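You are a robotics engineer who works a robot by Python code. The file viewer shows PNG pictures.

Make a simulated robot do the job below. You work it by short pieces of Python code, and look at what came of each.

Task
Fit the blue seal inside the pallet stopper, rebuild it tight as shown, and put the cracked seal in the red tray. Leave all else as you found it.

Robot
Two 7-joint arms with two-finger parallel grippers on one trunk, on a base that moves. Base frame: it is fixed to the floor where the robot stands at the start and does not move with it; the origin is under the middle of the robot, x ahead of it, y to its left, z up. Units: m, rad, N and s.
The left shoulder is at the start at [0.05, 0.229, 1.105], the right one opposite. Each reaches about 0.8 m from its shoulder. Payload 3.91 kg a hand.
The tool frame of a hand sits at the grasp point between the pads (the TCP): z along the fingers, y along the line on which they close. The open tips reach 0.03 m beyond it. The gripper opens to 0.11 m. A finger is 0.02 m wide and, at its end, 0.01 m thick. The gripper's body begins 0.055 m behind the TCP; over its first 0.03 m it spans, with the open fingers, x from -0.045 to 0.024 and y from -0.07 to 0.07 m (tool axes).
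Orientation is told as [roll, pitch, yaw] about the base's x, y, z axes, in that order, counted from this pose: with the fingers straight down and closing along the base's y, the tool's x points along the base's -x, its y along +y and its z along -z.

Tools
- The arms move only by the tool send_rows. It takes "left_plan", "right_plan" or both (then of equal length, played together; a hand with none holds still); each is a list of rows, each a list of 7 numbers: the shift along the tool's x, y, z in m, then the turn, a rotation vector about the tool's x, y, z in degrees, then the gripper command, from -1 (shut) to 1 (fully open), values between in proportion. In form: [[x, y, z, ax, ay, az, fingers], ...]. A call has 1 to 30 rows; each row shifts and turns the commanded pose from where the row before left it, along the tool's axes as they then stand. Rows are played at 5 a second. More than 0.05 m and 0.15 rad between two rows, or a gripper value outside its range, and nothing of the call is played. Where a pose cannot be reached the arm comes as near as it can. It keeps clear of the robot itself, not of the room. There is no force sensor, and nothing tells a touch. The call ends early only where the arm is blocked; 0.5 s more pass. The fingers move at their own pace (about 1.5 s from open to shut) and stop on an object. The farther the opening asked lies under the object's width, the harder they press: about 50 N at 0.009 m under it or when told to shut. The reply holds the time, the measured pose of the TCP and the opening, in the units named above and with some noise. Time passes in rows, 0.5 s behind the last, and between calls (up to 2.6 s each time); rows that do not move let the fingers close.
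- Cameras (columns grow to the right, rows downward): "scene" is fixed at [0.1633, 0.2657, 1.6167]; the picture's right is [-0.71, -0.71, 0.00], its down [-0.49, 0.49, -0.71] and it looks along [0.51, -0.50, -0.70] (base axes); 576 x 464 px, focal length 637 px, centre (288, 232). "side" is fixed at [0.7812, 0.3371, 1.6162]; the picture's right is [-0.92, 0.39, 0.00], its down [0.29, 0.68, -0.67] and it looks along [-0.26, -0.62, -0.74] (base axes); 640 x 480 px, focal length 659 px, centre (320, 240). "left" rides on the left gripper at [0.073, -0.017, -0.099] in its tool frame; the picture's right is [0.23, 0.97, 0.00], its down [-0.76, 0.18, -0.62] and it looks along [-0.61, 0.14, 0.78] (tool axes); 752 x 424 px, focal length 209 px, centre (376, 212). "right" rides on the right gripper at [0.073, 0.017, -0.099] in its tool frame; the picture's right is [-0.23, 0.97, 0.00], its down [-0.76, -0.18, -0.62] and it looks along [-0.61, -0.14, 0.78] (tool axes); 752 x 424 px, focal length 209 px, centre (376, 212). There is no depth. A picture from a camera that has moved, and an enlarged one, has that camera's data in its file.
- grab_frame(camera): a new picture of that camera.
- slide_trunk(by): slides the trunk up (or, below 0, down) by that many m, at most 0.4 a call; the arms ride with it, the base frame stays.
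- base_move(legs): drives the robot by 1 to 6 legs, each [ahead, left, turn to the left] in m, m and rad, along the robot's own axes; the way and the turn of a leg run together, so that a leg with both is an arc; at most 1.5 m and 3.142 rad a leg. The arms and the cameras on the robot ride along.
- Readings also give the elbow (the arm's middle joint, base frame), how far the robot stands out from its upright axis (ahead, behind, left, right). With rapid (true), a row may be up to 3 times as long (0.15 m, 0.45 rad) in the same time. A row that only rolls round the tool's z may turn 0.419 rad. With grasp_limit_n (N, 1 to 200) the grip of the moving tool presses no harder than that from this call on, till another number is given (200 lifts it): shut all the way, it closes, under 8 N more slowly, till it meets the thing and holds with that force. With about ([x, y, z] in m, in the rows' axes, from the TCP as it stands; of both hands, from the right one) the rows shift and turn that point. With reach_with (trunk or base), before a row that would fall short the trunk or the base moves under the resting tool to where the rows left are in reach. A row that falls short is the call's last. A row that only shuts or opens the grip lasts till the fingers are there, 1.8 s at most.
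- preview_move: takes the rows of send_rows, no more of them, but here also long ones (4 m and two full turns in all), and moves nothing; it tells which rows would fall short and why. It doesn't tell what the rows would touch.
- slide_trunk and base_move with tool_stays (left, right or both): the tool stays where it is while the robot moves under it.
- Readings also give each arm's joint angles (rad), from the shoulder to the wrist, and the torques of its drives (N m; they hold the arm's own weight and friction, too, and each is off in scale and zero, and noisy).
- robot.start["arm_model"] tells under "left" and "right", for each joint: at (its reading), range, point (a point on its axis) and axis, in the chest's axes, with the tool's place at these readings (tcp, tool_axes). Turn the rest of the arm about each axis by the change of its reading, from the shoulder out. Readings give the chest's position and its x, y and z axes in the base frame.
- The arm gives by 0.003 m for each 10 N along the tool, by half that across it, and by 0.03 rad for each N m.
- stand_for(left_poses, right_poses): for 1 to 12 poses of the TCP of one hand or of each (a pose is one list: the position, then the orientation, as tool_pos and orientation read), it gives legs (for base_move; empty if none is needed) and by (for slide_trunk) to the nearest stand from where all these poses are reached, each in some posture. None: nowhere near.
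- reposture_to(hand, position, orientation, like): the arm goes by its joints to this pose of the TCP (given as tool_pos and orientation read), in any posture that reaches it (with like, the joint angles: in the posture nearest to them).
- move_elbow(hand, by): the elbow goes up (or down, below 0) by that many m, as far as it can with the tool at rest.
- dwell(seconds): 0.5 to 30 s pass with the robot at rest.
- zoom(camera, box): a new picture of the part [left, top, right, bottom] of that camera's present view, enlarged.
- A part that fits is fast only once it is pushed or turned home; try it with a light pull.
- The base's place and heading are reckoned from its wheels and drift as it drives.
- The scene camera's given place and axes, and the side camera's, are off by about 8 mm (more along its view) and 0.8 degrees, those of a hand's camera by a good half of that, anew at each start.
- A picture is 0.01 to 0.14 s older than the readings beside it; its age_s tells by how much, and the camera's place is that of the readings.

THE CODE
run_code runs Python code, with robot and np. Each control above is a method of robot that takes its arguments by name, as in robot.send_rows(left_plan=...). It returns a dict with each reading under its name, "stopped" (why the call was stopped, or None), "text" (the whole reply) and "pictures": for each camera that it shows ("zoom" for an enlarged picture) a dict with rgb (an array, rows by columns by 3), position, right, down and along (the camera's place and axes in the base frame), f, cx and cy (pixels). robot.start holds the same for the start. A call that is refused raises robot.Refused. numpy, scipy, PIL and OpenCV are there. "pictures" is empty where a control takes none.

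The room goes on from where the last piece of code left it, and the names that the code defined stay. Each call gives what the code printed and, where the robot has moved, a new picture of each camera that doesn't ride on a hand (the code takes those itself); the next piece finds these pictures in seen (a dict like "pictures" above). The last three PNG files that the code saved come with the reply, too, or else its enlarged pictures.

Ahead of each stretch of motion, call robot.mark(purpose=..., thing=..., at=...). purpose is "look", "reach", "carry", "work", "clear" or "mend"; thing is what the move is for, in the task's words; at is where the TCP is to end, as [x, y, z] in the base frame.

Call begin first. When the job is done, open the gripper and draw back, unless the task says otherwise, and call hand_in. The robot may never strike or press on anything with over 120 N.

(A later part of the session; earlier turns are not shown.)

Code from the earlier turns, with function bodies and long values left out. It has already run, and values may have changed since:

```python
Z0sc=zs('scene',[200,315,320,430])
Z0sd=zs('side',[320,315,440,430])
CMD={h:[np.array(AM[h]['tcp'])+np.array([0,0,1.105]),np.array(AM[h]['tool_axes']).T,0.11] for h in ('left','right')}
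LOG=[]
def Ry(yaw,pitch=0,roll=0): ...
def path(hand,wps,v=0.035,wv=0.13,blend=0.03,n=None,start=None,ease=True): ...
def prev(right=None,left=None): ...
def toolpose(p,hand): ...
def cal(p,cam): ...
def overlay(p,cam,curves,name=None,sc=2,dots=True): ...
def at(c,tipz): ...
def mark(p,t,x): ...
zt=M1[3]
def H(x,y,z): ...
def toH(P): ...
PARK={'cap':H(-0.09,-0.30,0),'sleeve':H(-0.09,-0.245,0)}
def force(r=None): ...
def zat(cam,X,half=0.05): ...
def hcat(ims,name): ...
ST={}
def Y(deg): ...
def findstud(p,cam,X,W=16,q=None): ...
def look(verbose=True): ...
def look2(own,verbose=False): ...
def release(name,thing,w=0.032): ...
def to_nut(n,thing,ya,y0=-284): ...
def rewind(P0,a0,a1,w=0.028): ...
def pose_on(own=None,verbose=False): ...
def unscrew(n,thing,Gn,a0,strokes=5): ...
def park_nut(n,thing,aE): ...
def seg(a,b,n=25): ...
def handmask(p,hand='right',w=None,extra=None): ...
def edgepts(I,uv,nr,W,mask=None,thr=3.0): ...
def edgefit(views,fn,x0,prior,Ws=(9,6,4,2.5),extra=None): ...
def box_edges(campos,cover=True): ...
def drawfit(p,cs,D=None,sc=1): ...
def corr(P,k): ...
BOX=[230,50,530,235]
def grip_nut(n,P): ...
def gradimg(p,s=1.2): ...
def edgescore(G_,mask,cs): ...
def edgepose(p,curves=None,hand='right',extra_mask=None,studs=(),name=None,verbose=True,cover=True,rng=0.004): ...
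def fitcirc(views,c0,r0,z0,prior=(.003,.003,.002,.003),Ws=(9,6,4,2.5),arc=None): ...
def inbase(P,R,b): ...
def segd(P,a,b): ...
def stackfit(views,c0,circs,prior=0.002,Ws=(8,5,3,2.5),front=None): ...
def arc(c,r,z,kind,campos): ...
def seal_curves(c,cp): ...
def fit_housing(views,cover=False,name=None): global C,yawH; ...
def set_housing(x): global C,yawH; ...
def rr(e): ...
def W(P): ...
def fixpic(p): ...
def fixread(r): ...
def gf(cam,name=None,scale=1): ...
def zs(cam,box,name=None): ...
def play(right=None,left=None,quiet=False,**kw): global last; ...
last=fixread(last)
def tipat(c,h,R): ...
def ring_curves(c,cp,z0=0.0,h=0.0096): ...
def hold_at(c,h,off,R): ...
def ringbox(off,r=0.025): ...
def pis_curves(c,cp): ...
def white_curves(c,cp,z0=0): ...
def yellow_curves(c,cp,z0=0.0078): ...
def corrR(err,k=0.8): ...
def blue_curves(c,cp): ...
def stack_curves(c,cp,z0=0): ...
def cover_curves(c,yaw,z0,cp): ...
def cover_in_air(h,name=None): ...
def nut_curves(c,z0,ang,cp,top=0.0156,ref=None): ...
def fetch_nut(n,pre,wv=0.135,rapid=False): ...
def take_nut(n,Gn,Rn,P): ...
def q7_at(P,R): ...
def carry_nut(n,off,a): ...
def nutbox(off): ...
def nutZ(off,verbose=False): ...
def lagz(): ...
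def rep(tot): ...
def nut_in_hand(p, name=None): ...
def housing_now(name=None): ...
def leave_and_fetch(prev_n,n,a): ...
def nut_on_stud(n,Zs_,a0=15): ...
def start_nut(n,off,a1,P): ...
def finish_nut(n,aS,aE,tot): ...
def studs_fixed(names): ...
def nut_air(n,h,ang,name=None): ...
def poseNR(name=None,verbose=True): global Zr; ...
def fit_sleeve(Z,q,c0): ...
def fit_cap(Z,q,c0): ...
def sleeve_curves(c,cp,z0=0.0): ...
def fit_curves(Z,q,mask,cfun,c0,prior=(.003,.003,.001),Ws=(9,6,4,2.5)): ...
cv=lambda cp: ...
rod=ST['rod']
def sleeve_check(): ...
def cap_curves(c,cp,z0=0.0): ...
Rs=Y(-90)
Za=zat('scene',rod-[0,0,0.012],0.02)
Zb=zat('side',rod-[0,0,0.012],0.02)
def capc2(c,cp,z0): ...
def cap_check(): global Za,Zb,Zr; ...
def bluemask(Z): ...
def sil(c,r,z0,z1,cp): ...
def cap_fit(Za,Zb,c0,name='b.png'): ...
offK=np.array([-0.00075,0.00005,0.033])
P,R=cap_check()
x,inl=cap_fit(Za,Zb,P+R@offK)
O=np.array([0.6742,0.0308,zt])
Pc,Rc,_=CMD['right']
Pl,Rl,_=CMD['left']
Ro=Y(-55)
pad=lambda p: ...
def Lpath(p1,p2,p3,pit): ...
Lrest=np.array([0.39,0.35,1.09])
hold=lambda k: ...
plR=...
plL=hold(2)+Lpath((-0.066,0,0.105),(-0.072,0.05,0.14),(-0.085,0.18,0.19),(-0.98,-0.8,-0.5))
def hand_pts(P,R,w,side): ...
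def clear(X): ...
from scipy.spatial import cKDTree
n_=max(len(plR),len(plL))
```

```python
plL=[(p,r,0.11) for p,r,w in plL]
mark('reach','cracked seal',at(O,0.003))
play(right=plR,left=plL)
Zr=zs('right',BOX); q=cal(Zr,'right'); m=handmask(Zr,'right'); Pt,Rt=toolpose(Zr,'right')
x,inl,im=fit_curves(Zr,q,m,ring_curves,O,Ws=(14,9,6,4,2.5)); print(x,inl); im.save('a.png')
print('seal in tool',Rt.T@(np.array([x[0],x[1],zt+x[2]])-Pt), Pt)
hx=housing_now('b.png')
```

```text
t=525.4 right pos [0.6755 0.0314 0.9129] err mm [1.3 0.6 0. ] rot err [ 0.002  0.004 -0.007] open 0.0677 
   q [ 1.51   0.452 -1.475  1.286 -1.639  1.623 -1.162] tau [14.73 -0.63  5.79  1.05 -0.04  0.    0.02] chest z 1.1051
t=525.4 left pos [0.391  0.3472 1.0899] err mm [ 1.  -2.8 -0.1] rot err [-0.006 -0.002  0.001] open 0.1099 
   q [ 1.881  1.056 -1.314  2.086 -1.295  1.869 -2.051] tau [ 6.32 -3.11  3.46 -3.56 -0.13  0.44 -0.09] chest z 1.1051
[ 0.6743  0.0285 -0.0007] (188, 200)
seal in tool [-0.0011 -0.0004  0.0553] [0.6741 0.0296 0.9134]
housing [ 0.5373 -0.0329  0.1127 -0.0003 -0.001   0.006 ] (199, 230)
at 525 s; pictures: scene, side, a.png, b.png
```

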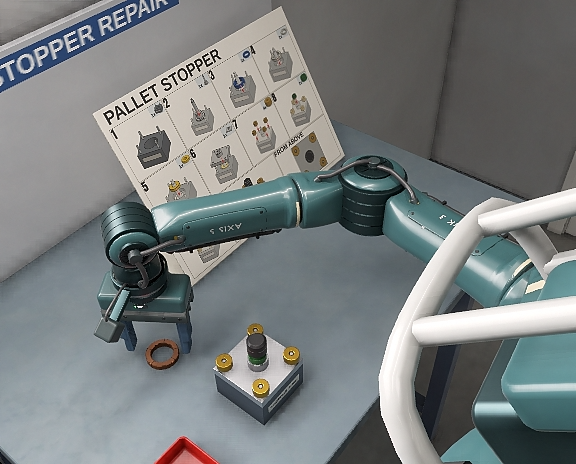

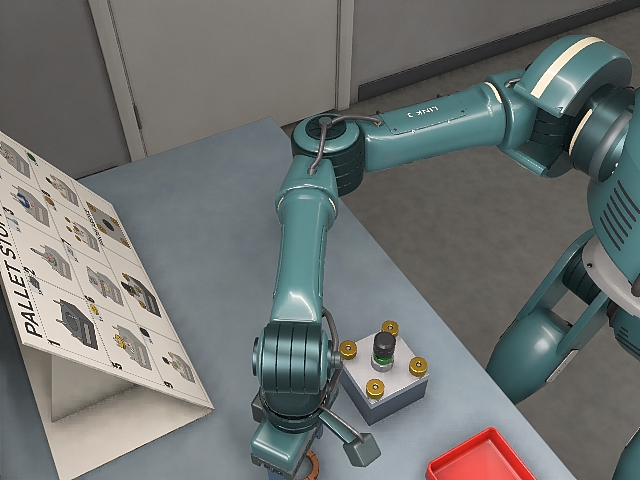

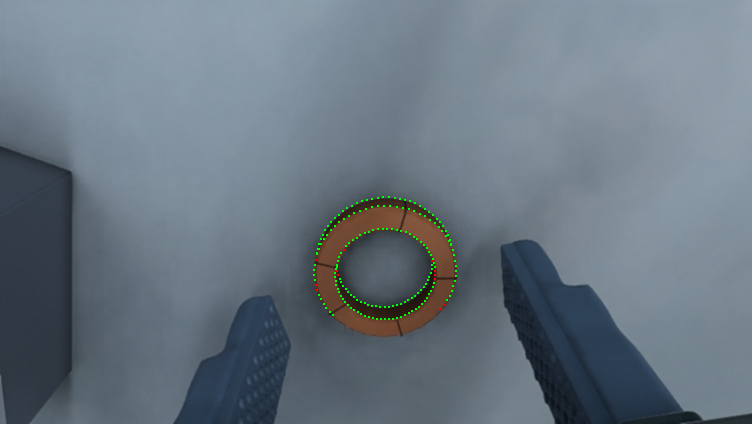

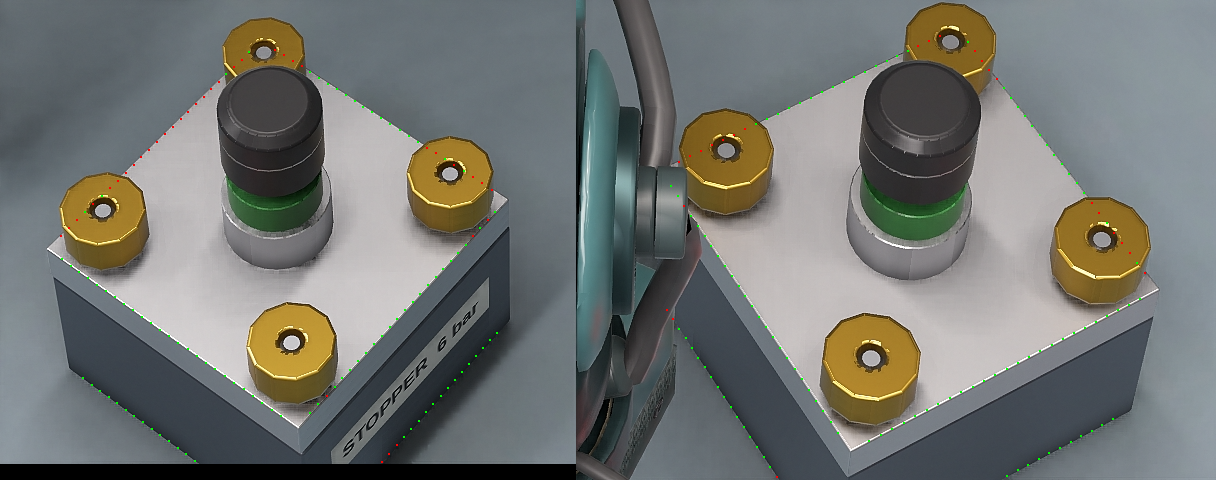

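```python
Pc,Rc,_=CMD['right']
G=at(Pc+Rc@np.array([-0.0007,-0.0003,0]),0.0022)
mark('reach','cracked seal',G)
pl=path('right',[(G,None,0.060)],v=0.009)
play(pl+[(G,Rc,0.0)],grasp_limit_n=20)
Zr=zs('right',BOX); q=cal(Zr,'right'); m=handmask(Zr,'right'); Pt,Rt=toolpose(Zr,'right')
x,inl,im=fit_curves(Zr,q,m,ring_curves,Pt,Ws=(14,9,6,4,2.5),prior=(.003,.003,.0015)); print(x,inl)
offO=Rt.T@(np.array([x[0],x[1],zt+x[2]])-Pt); print('seal in tool',offO, Pt)
cs=[H(-0.083,0.125,.025),H(0.017,0.125,.025),H(0.017,0.253,.025),H(-0.083,0.253,.025)]
rim=[seg(cs[i],cs[(i+1)%4]) for i in range(4)]+[H(-0.033,0.189,0.003)]
fr=gf('right'); fl=gf('left')
overlay(fr,'right',rim,sc=2).save('a.png'); overlay(fl,'left',rim,sc=2).save('b.png')
```

```text
t=528.0 right pos [0.6743 0.0296 0.8916] err mm [-0.1 -0.5  0.5] rot err [-0.001  0.004 -0.007] open 0.0461 
   q [ 1.475  0.454 -1.491  1.285 -1.66   1.587 -1.166] tau [14.9   0.13  5.59  0.92 -0.05 -0.02  0.01] chest z 1.1051
[ 0.6726  0.0282 -0.0001] (158, 173)
seal in tool [-0.0001  0.0001  0.0332] [0.6727 0.0283 0.8921]
at 528 s; pictures: scene, side, a.png, b.png
```

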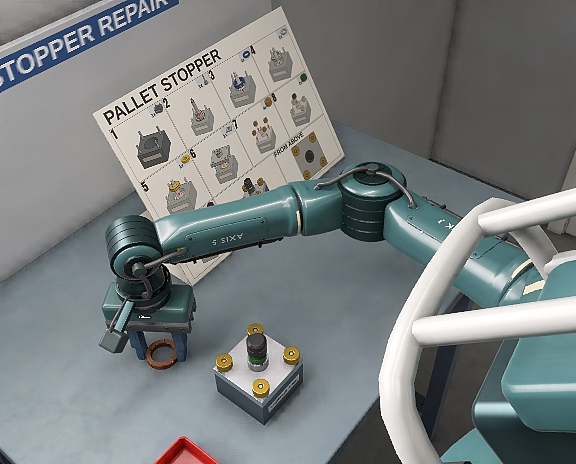

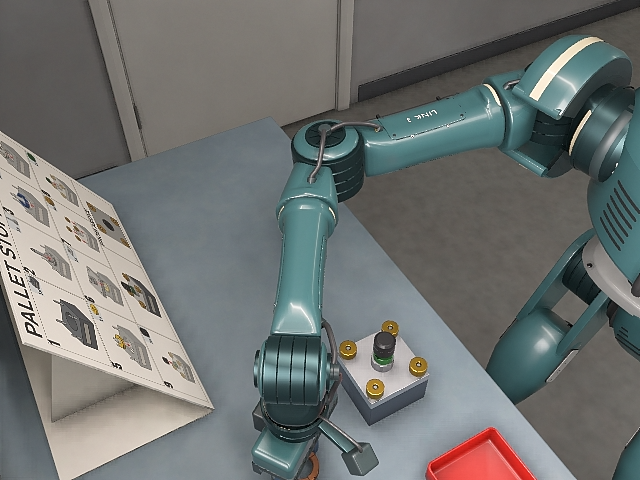

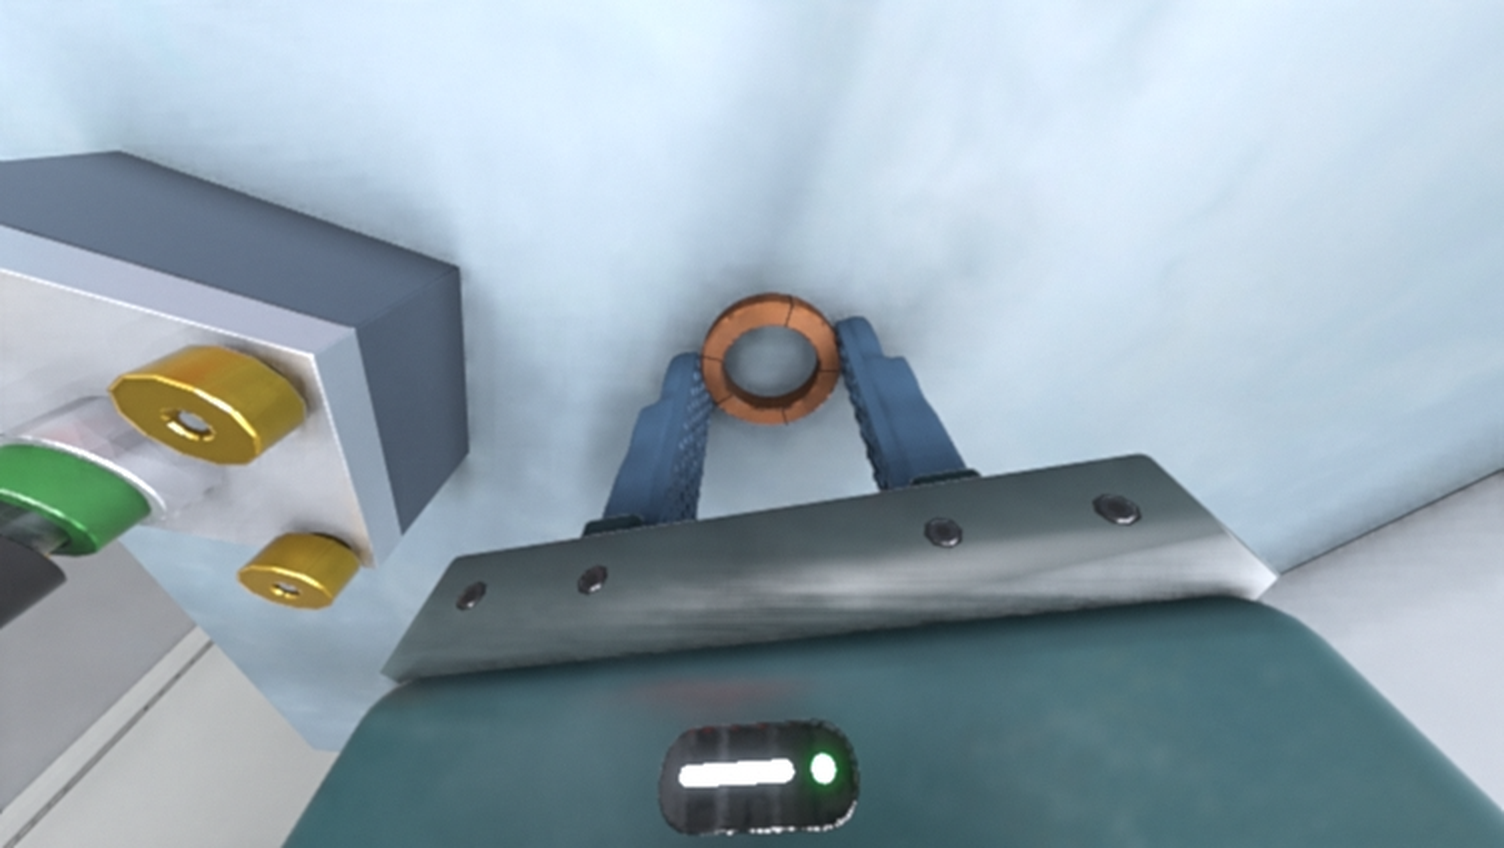

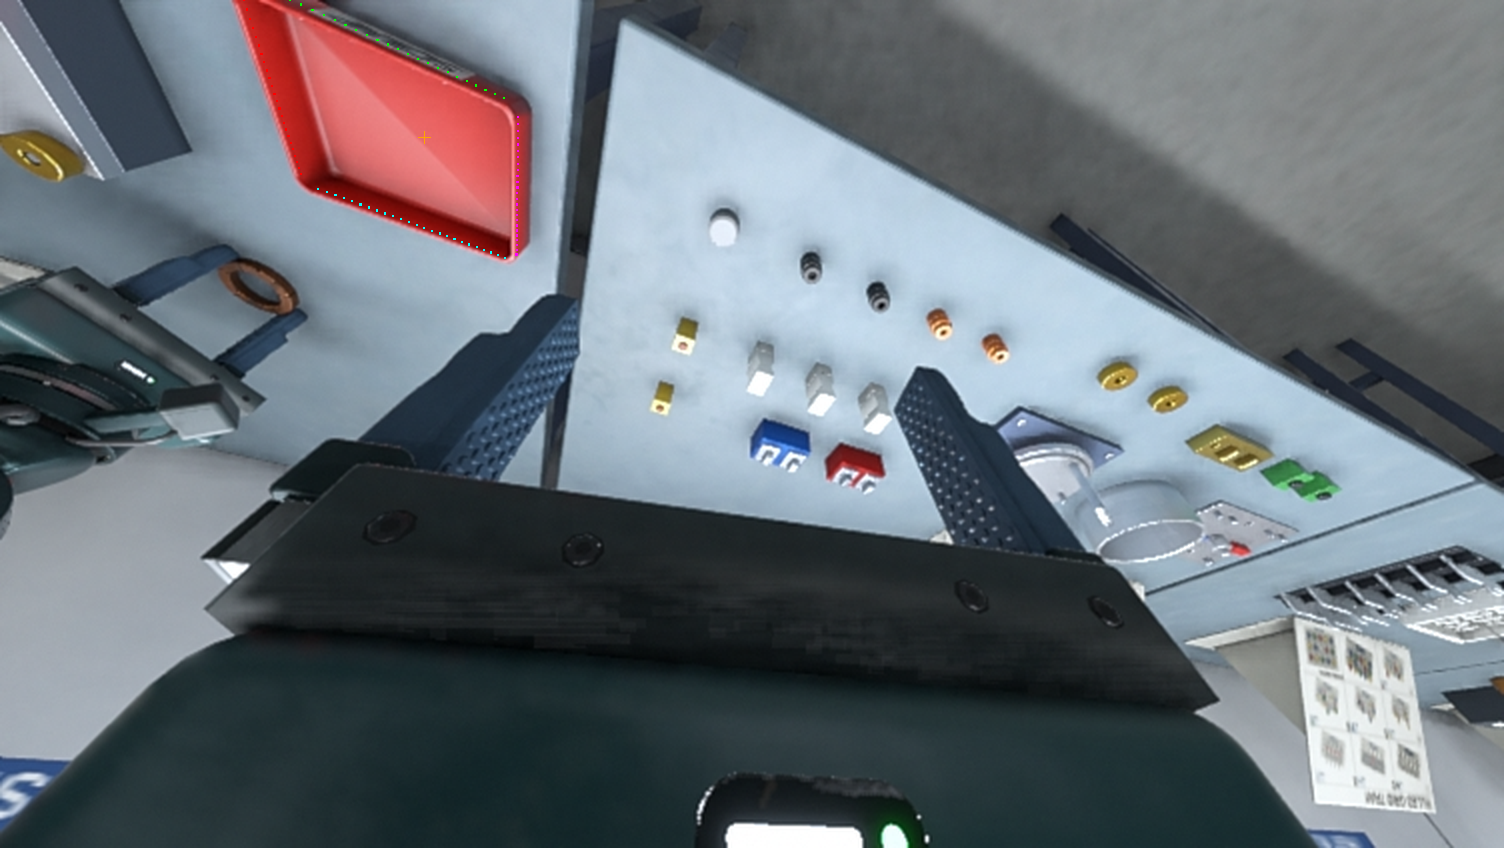

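```python
Pc,Rc,_=CMD['right']; Rt_=Y(-5); TR=H(-0.033,0.189,0)
offO=np.array([0,0,0.0325])
pl=path('right',[(Pc+[-0.002,0.004,0.045],None,0),(hold_at(H(0.05,0.15,0),0.07,offO,Rt_),Y(-25),0),(hold_at(TR,0.052,offO,Rt_),Rt_,0),(hold_at(TR,0.012,offO,Rt_),Rt_,0),(hold_at(TR,0.003,offO,Rt_),Rt_,0)],v=[0.024,0.038,0.032,0.017,0.005],blend=0.028)
for r_ in pl:
    A=hand_pts(r_[0],r_[1],0.046,1); print(toH(r_[0]+r_[1]@offO).round(3),np.round(clear(A),3))
txt=prev(pl); print(txt); assert txt.startswith('every')
mark('carry','cracked seal',pl[-1][0])
play(pl); print(force())
zs('right',[130,0,630,282],'a.png'); zs('left',[90,0,330,135],'b.png'); None
```

```text
[0.143 0.048 0.01 ] [0.038 0.061 0.122]
[0.142 0.05  0.028] [0.052 0.061 0.122]
[0.133 0.061 0.046] [0.051 0.061 0.112]
[0.113 0.083 0.053] [0.038 0.06  0.089]
[0.091 0.106 0.059] [0.039 0.064 0.067]
[0.07  0.129 0.064] [0.05  0.073 0.05 ]
[0.047 0.149 0.067] [0.067 0.082 0.044]
[0.021 0.164 0.064] [0.08  0.087 0.04 ]
[-0.006  0.176  0.058] [0.091 0.094 0.034]
[-0.029  0.187  0.048] [0.095 0.104 0.024]
[-0.033  0.189  0.033] [0.087 0.103 0.009]
[-0.033  0.189  0.017] [0.079 0.102 0.   ]
[-0.033  0.189  0.009] [0.076 0.102 0.   ]
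[-0.033  0.189  0.005] [0.075 0.102 0.   ]
[-0.033  0.189  0.003] [0.075 0.102 0.   ]
every row is in reach
t=531.4 right pos [0.483  0.1522 0.8965] err mm [-0.6  1.   2.1] rot err [ 0.004  0.004 -0.01 ] open 0.0461 
   q [ 1.473  0.182 -1.524  1.656 -1.66   1.604 -1.389] tau [12.24  0.27  5.76  1.56 -0.13 -0.03 -0.01] chest z 1.1051
[ 2.0789  2.6025 -0.2558]
at 531 s; pictures: scene, side, a.png, b.png
```

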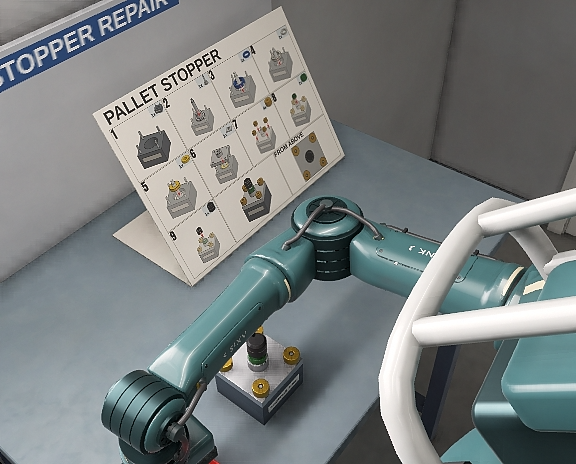

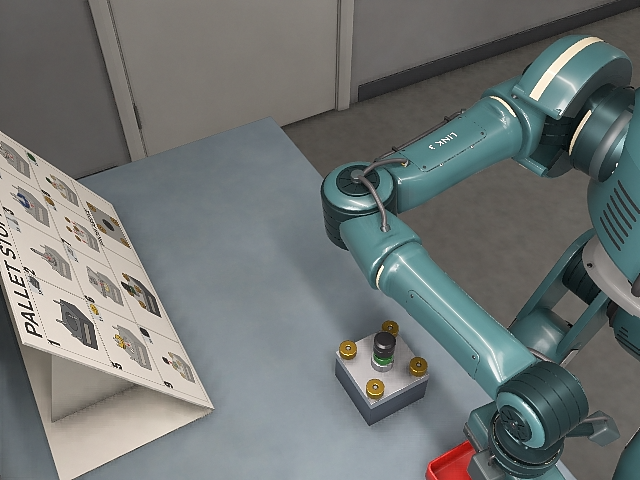

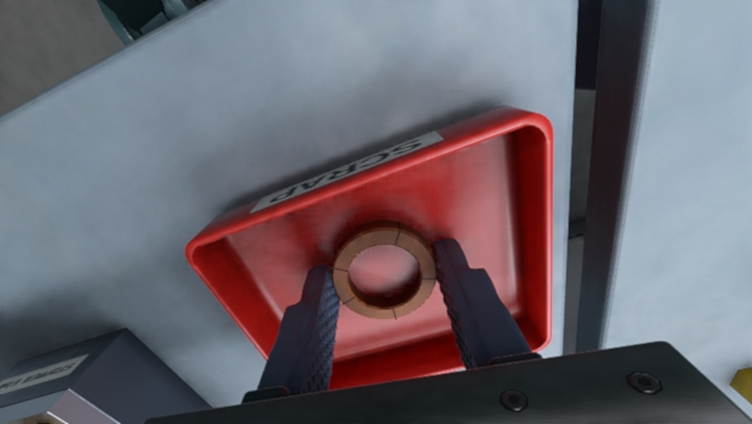

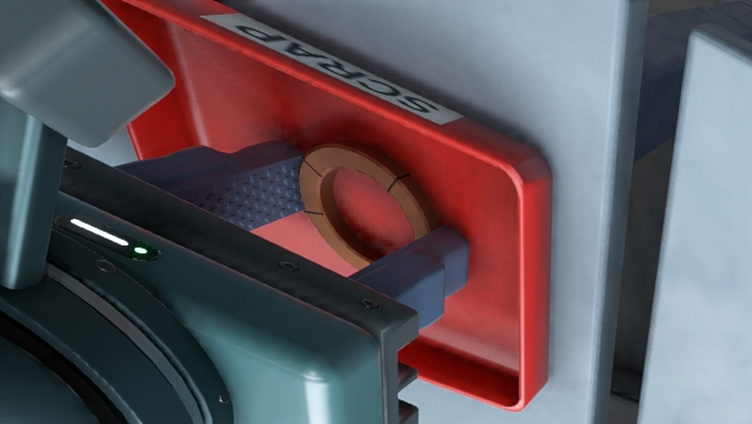

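```python
Pc,Rc,_=CMD['right']; P1=Pc-[0,0,0.002]
Rrest=np.array([0.47,-0.20,1.09])
pl=path('right',[(P1+[0,0,0.05],None,0.06),(np.array([0.475,0.10,1.065]),Y(-5),0.085),(Rrest,Y(-5),0.11)],v=[0.022,0.038,0.045],blend=0.05,start=[P1,Rc,0.06])
pre=[(P1,Rc,0.0),(P1,Rc,0.06)]
for r_ in pl:
    A=hand_pts(*r_,1); print(toH(r_[0]).round(3),np.round(clear(A),3))
txt=prev(pre+pl); print(txt); assert txt.startswith('every')
play(pre[:1],quiet=True); print(force().round(1))
mark('clear','cracked seal',Rrest)
play(pre[1:]+pl)
Zsc=zs('scene',[210,315,310,405]); Zsd=zs('side',[325,315,435,405])
hx=housing_now(); 
for n in ['FR','NL','FL','NR']: print(nut_on_stud(n,[(Zsc,'scene'),(Zsd,'side')]))
x,inl=cap_fit(zat('scene',rod,0.02),zat('side',rod,0.02),np.array([rod[0],rod[1],zt+0.0858]),'tmp.png'); print('cap',x,x[2]-zt,inl)
hcat([zat('scene',rod-[0,0,0.045],0.07),zat('side',rod-[0,0,0.045],0.07)],'a.png'); hcat([Z0sc,Z0sd],'c.png'); zs('left',[60,0,360,169],'b.png'); None
```

```text
[-0.033  0.189  0.043] [0.077 0.102 0.   ]
[-0.033  0.189  0.06 ] [0.084 0.103 0.004]
[-0.034  0.187  0.082] [0.095 0.105 0.025]
[-0.037  0.176  0.116] [0.088 0.109 0.059]
[-0.041  0.162  0.15 ] [0.084 0.101 0.094]
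[-0.045  0.145  0.183] [0.094 0.094 0.126]
[-0.05   0.113  0.206] [0.104 0.086 0.149]
[-0.056  0.07   0.212] [0.11  0.082 0.155]
[-0.062  0.026  0.216] [0.114 0.088 0.163]
[-0.067 -0.017  0.219] [0.117 0.092 0.181]
[-0.073 -0.061  0.223] [0.121 0.095 0.205]
[-0.078 -0.104  0.227] [0.126 0.105 0.235]
[-0.083 -0.139  0.229] [0.133 0.122 0.261]
[-0.085 -0.159  0.231] [0.14  0.134 0.276]
every row is in reach
[-1.  -2.4  6.1]
t=535.5 right pos [ 0.4684 -0.1993  1.0935] err mm [-1.6  0.7  3.5] rot err [ 0.004  0.007 -0.001] open 0.1085 
   q [ 1.99   1.311 -1.333  2.22  -1.052  1.995 -1.831] tau [ 6.14 -3.87  4.2  -2.23 -0.07  0.1   0.06] chest z 1.1048
housing [ 0.5373 -0.0329  0.113  -0.0004 -0.0009  0.0063] (201, 231)
('FR', array([0.24, 0.22]), np.float64(16.9), np.float64(55.66), (110, 137))
('NL', array([-0.02,  0.02]), np.float64(1.5), np.float64(55.69), (132, 160))
('FL', array([-0.05,  0.12]), np.float64(21.0), np.float64(55.43), (133, 170))
('NR', array([0.1 , 0.17]), np.float64(25.9), np.float64(55.92), (125, 146))
cap [ 0.5376 -0.0331  0.9446] 0.08569817627053689 (194, 247)
at 536 s; pictures: scene, side, a.png, c.png, b.png
```

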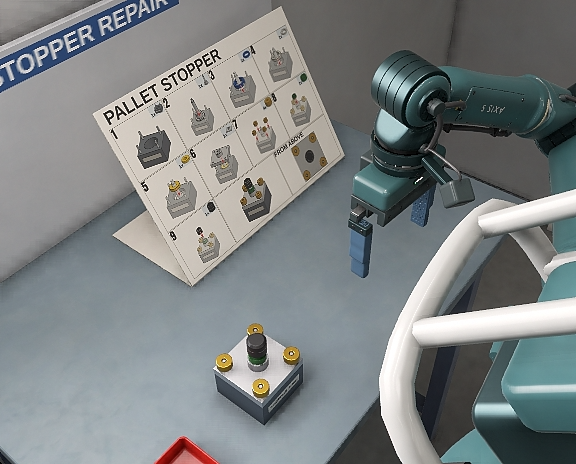

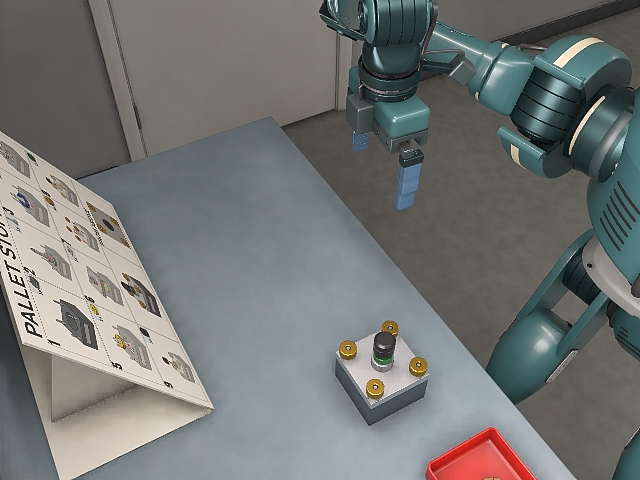

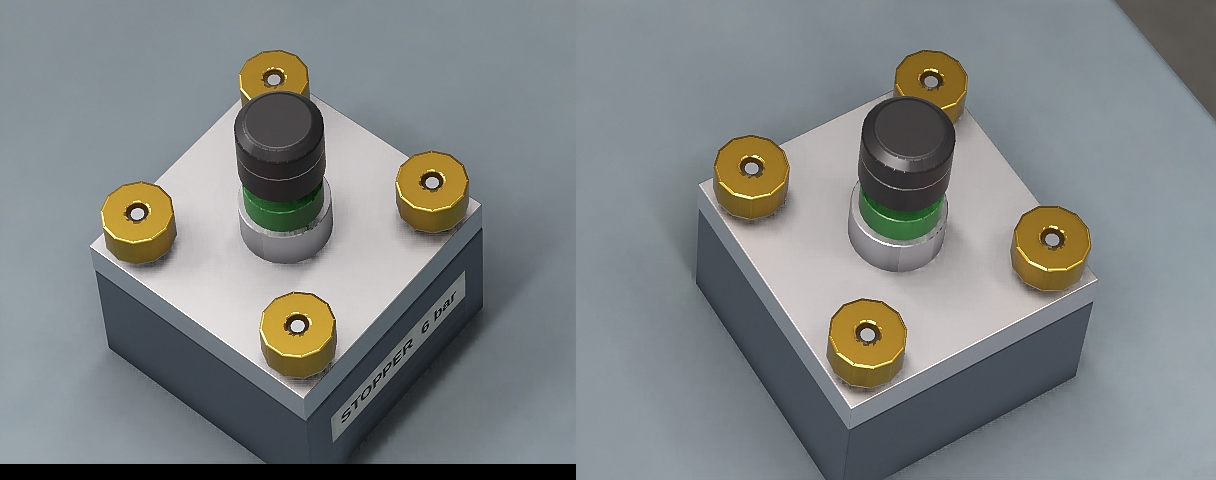

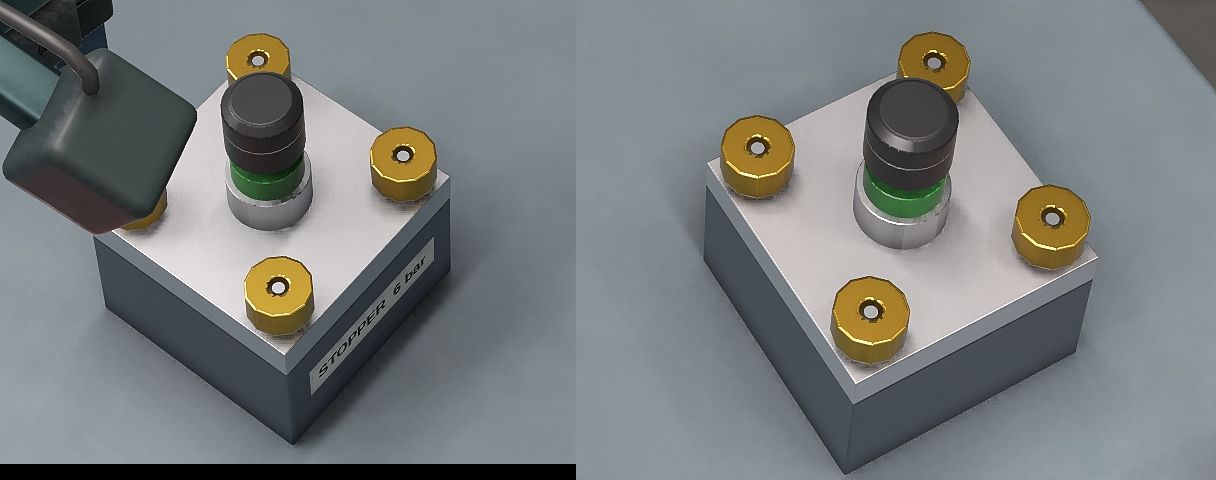

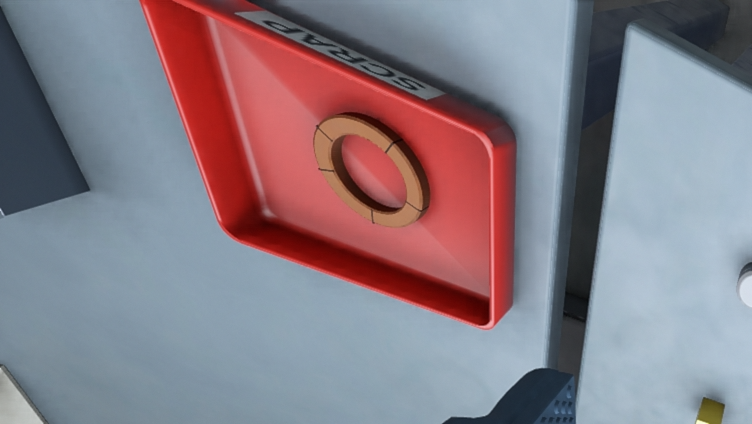

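```python
st=robot.start['pictures']
hcat([st['scene'],gf('scene')],'a.png'); hcat([st['side'],gf('side')],'b.png')
print(last['left_opening'],last['right_opening'],last['left_tool_pos'],last['right_tool_pos'])
for n in ['FR','NL','FL','NR']:
    p=PARK[n+'_done_cmd'][0]; tt=[r_['right_joint torques'][6] for t_,c_,r_ in LOG if t_>300 and np.linalg.norm(c_['right'][0]-p)<0.0005]; print(n,tt)
```

```text
0.1099 0.1085 [0.3905 0.3467 1.0888] [ 0.4684 -0.1993  1.0935]
FR [0.02, 0.0, 0.06, 0.04, 0.03, 0.07, 0.21, 0.02, 0.32, 0.36, 0.41, 0.41, 0.32, 0.02]
NL [0.01, 0.42, 0.44, 0.27, 0.06]
FL [0.09, 0.27, 0.05]
NR [0.05, 0.35, 0.05]
at 536 s; pictures: a.png, b.png
```

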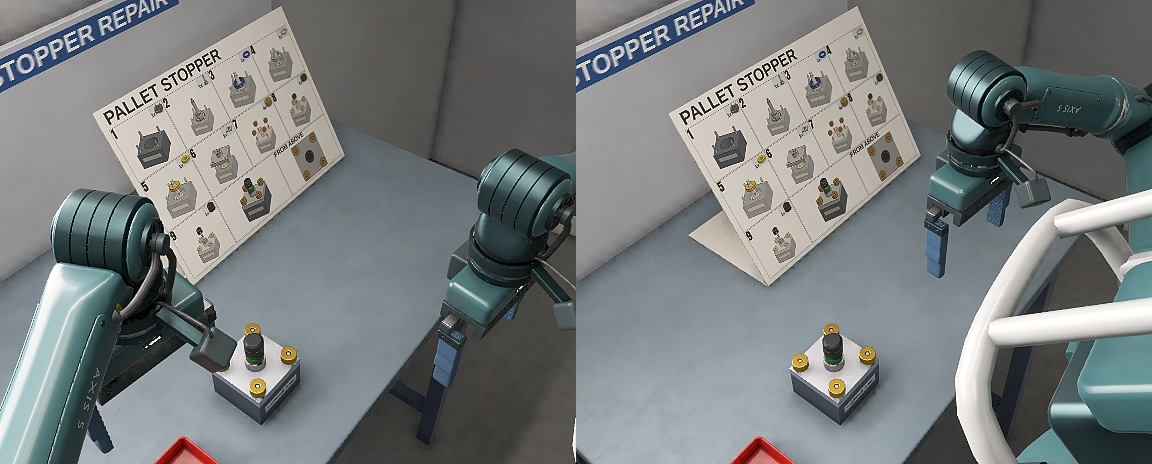

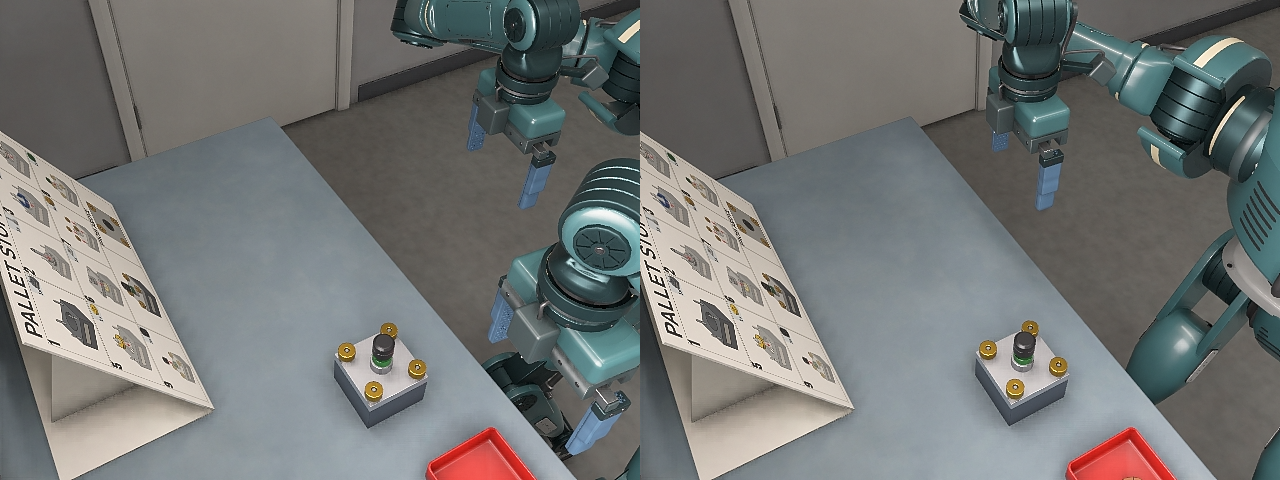

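Request:
hand_in()

```text
Handed in.
```

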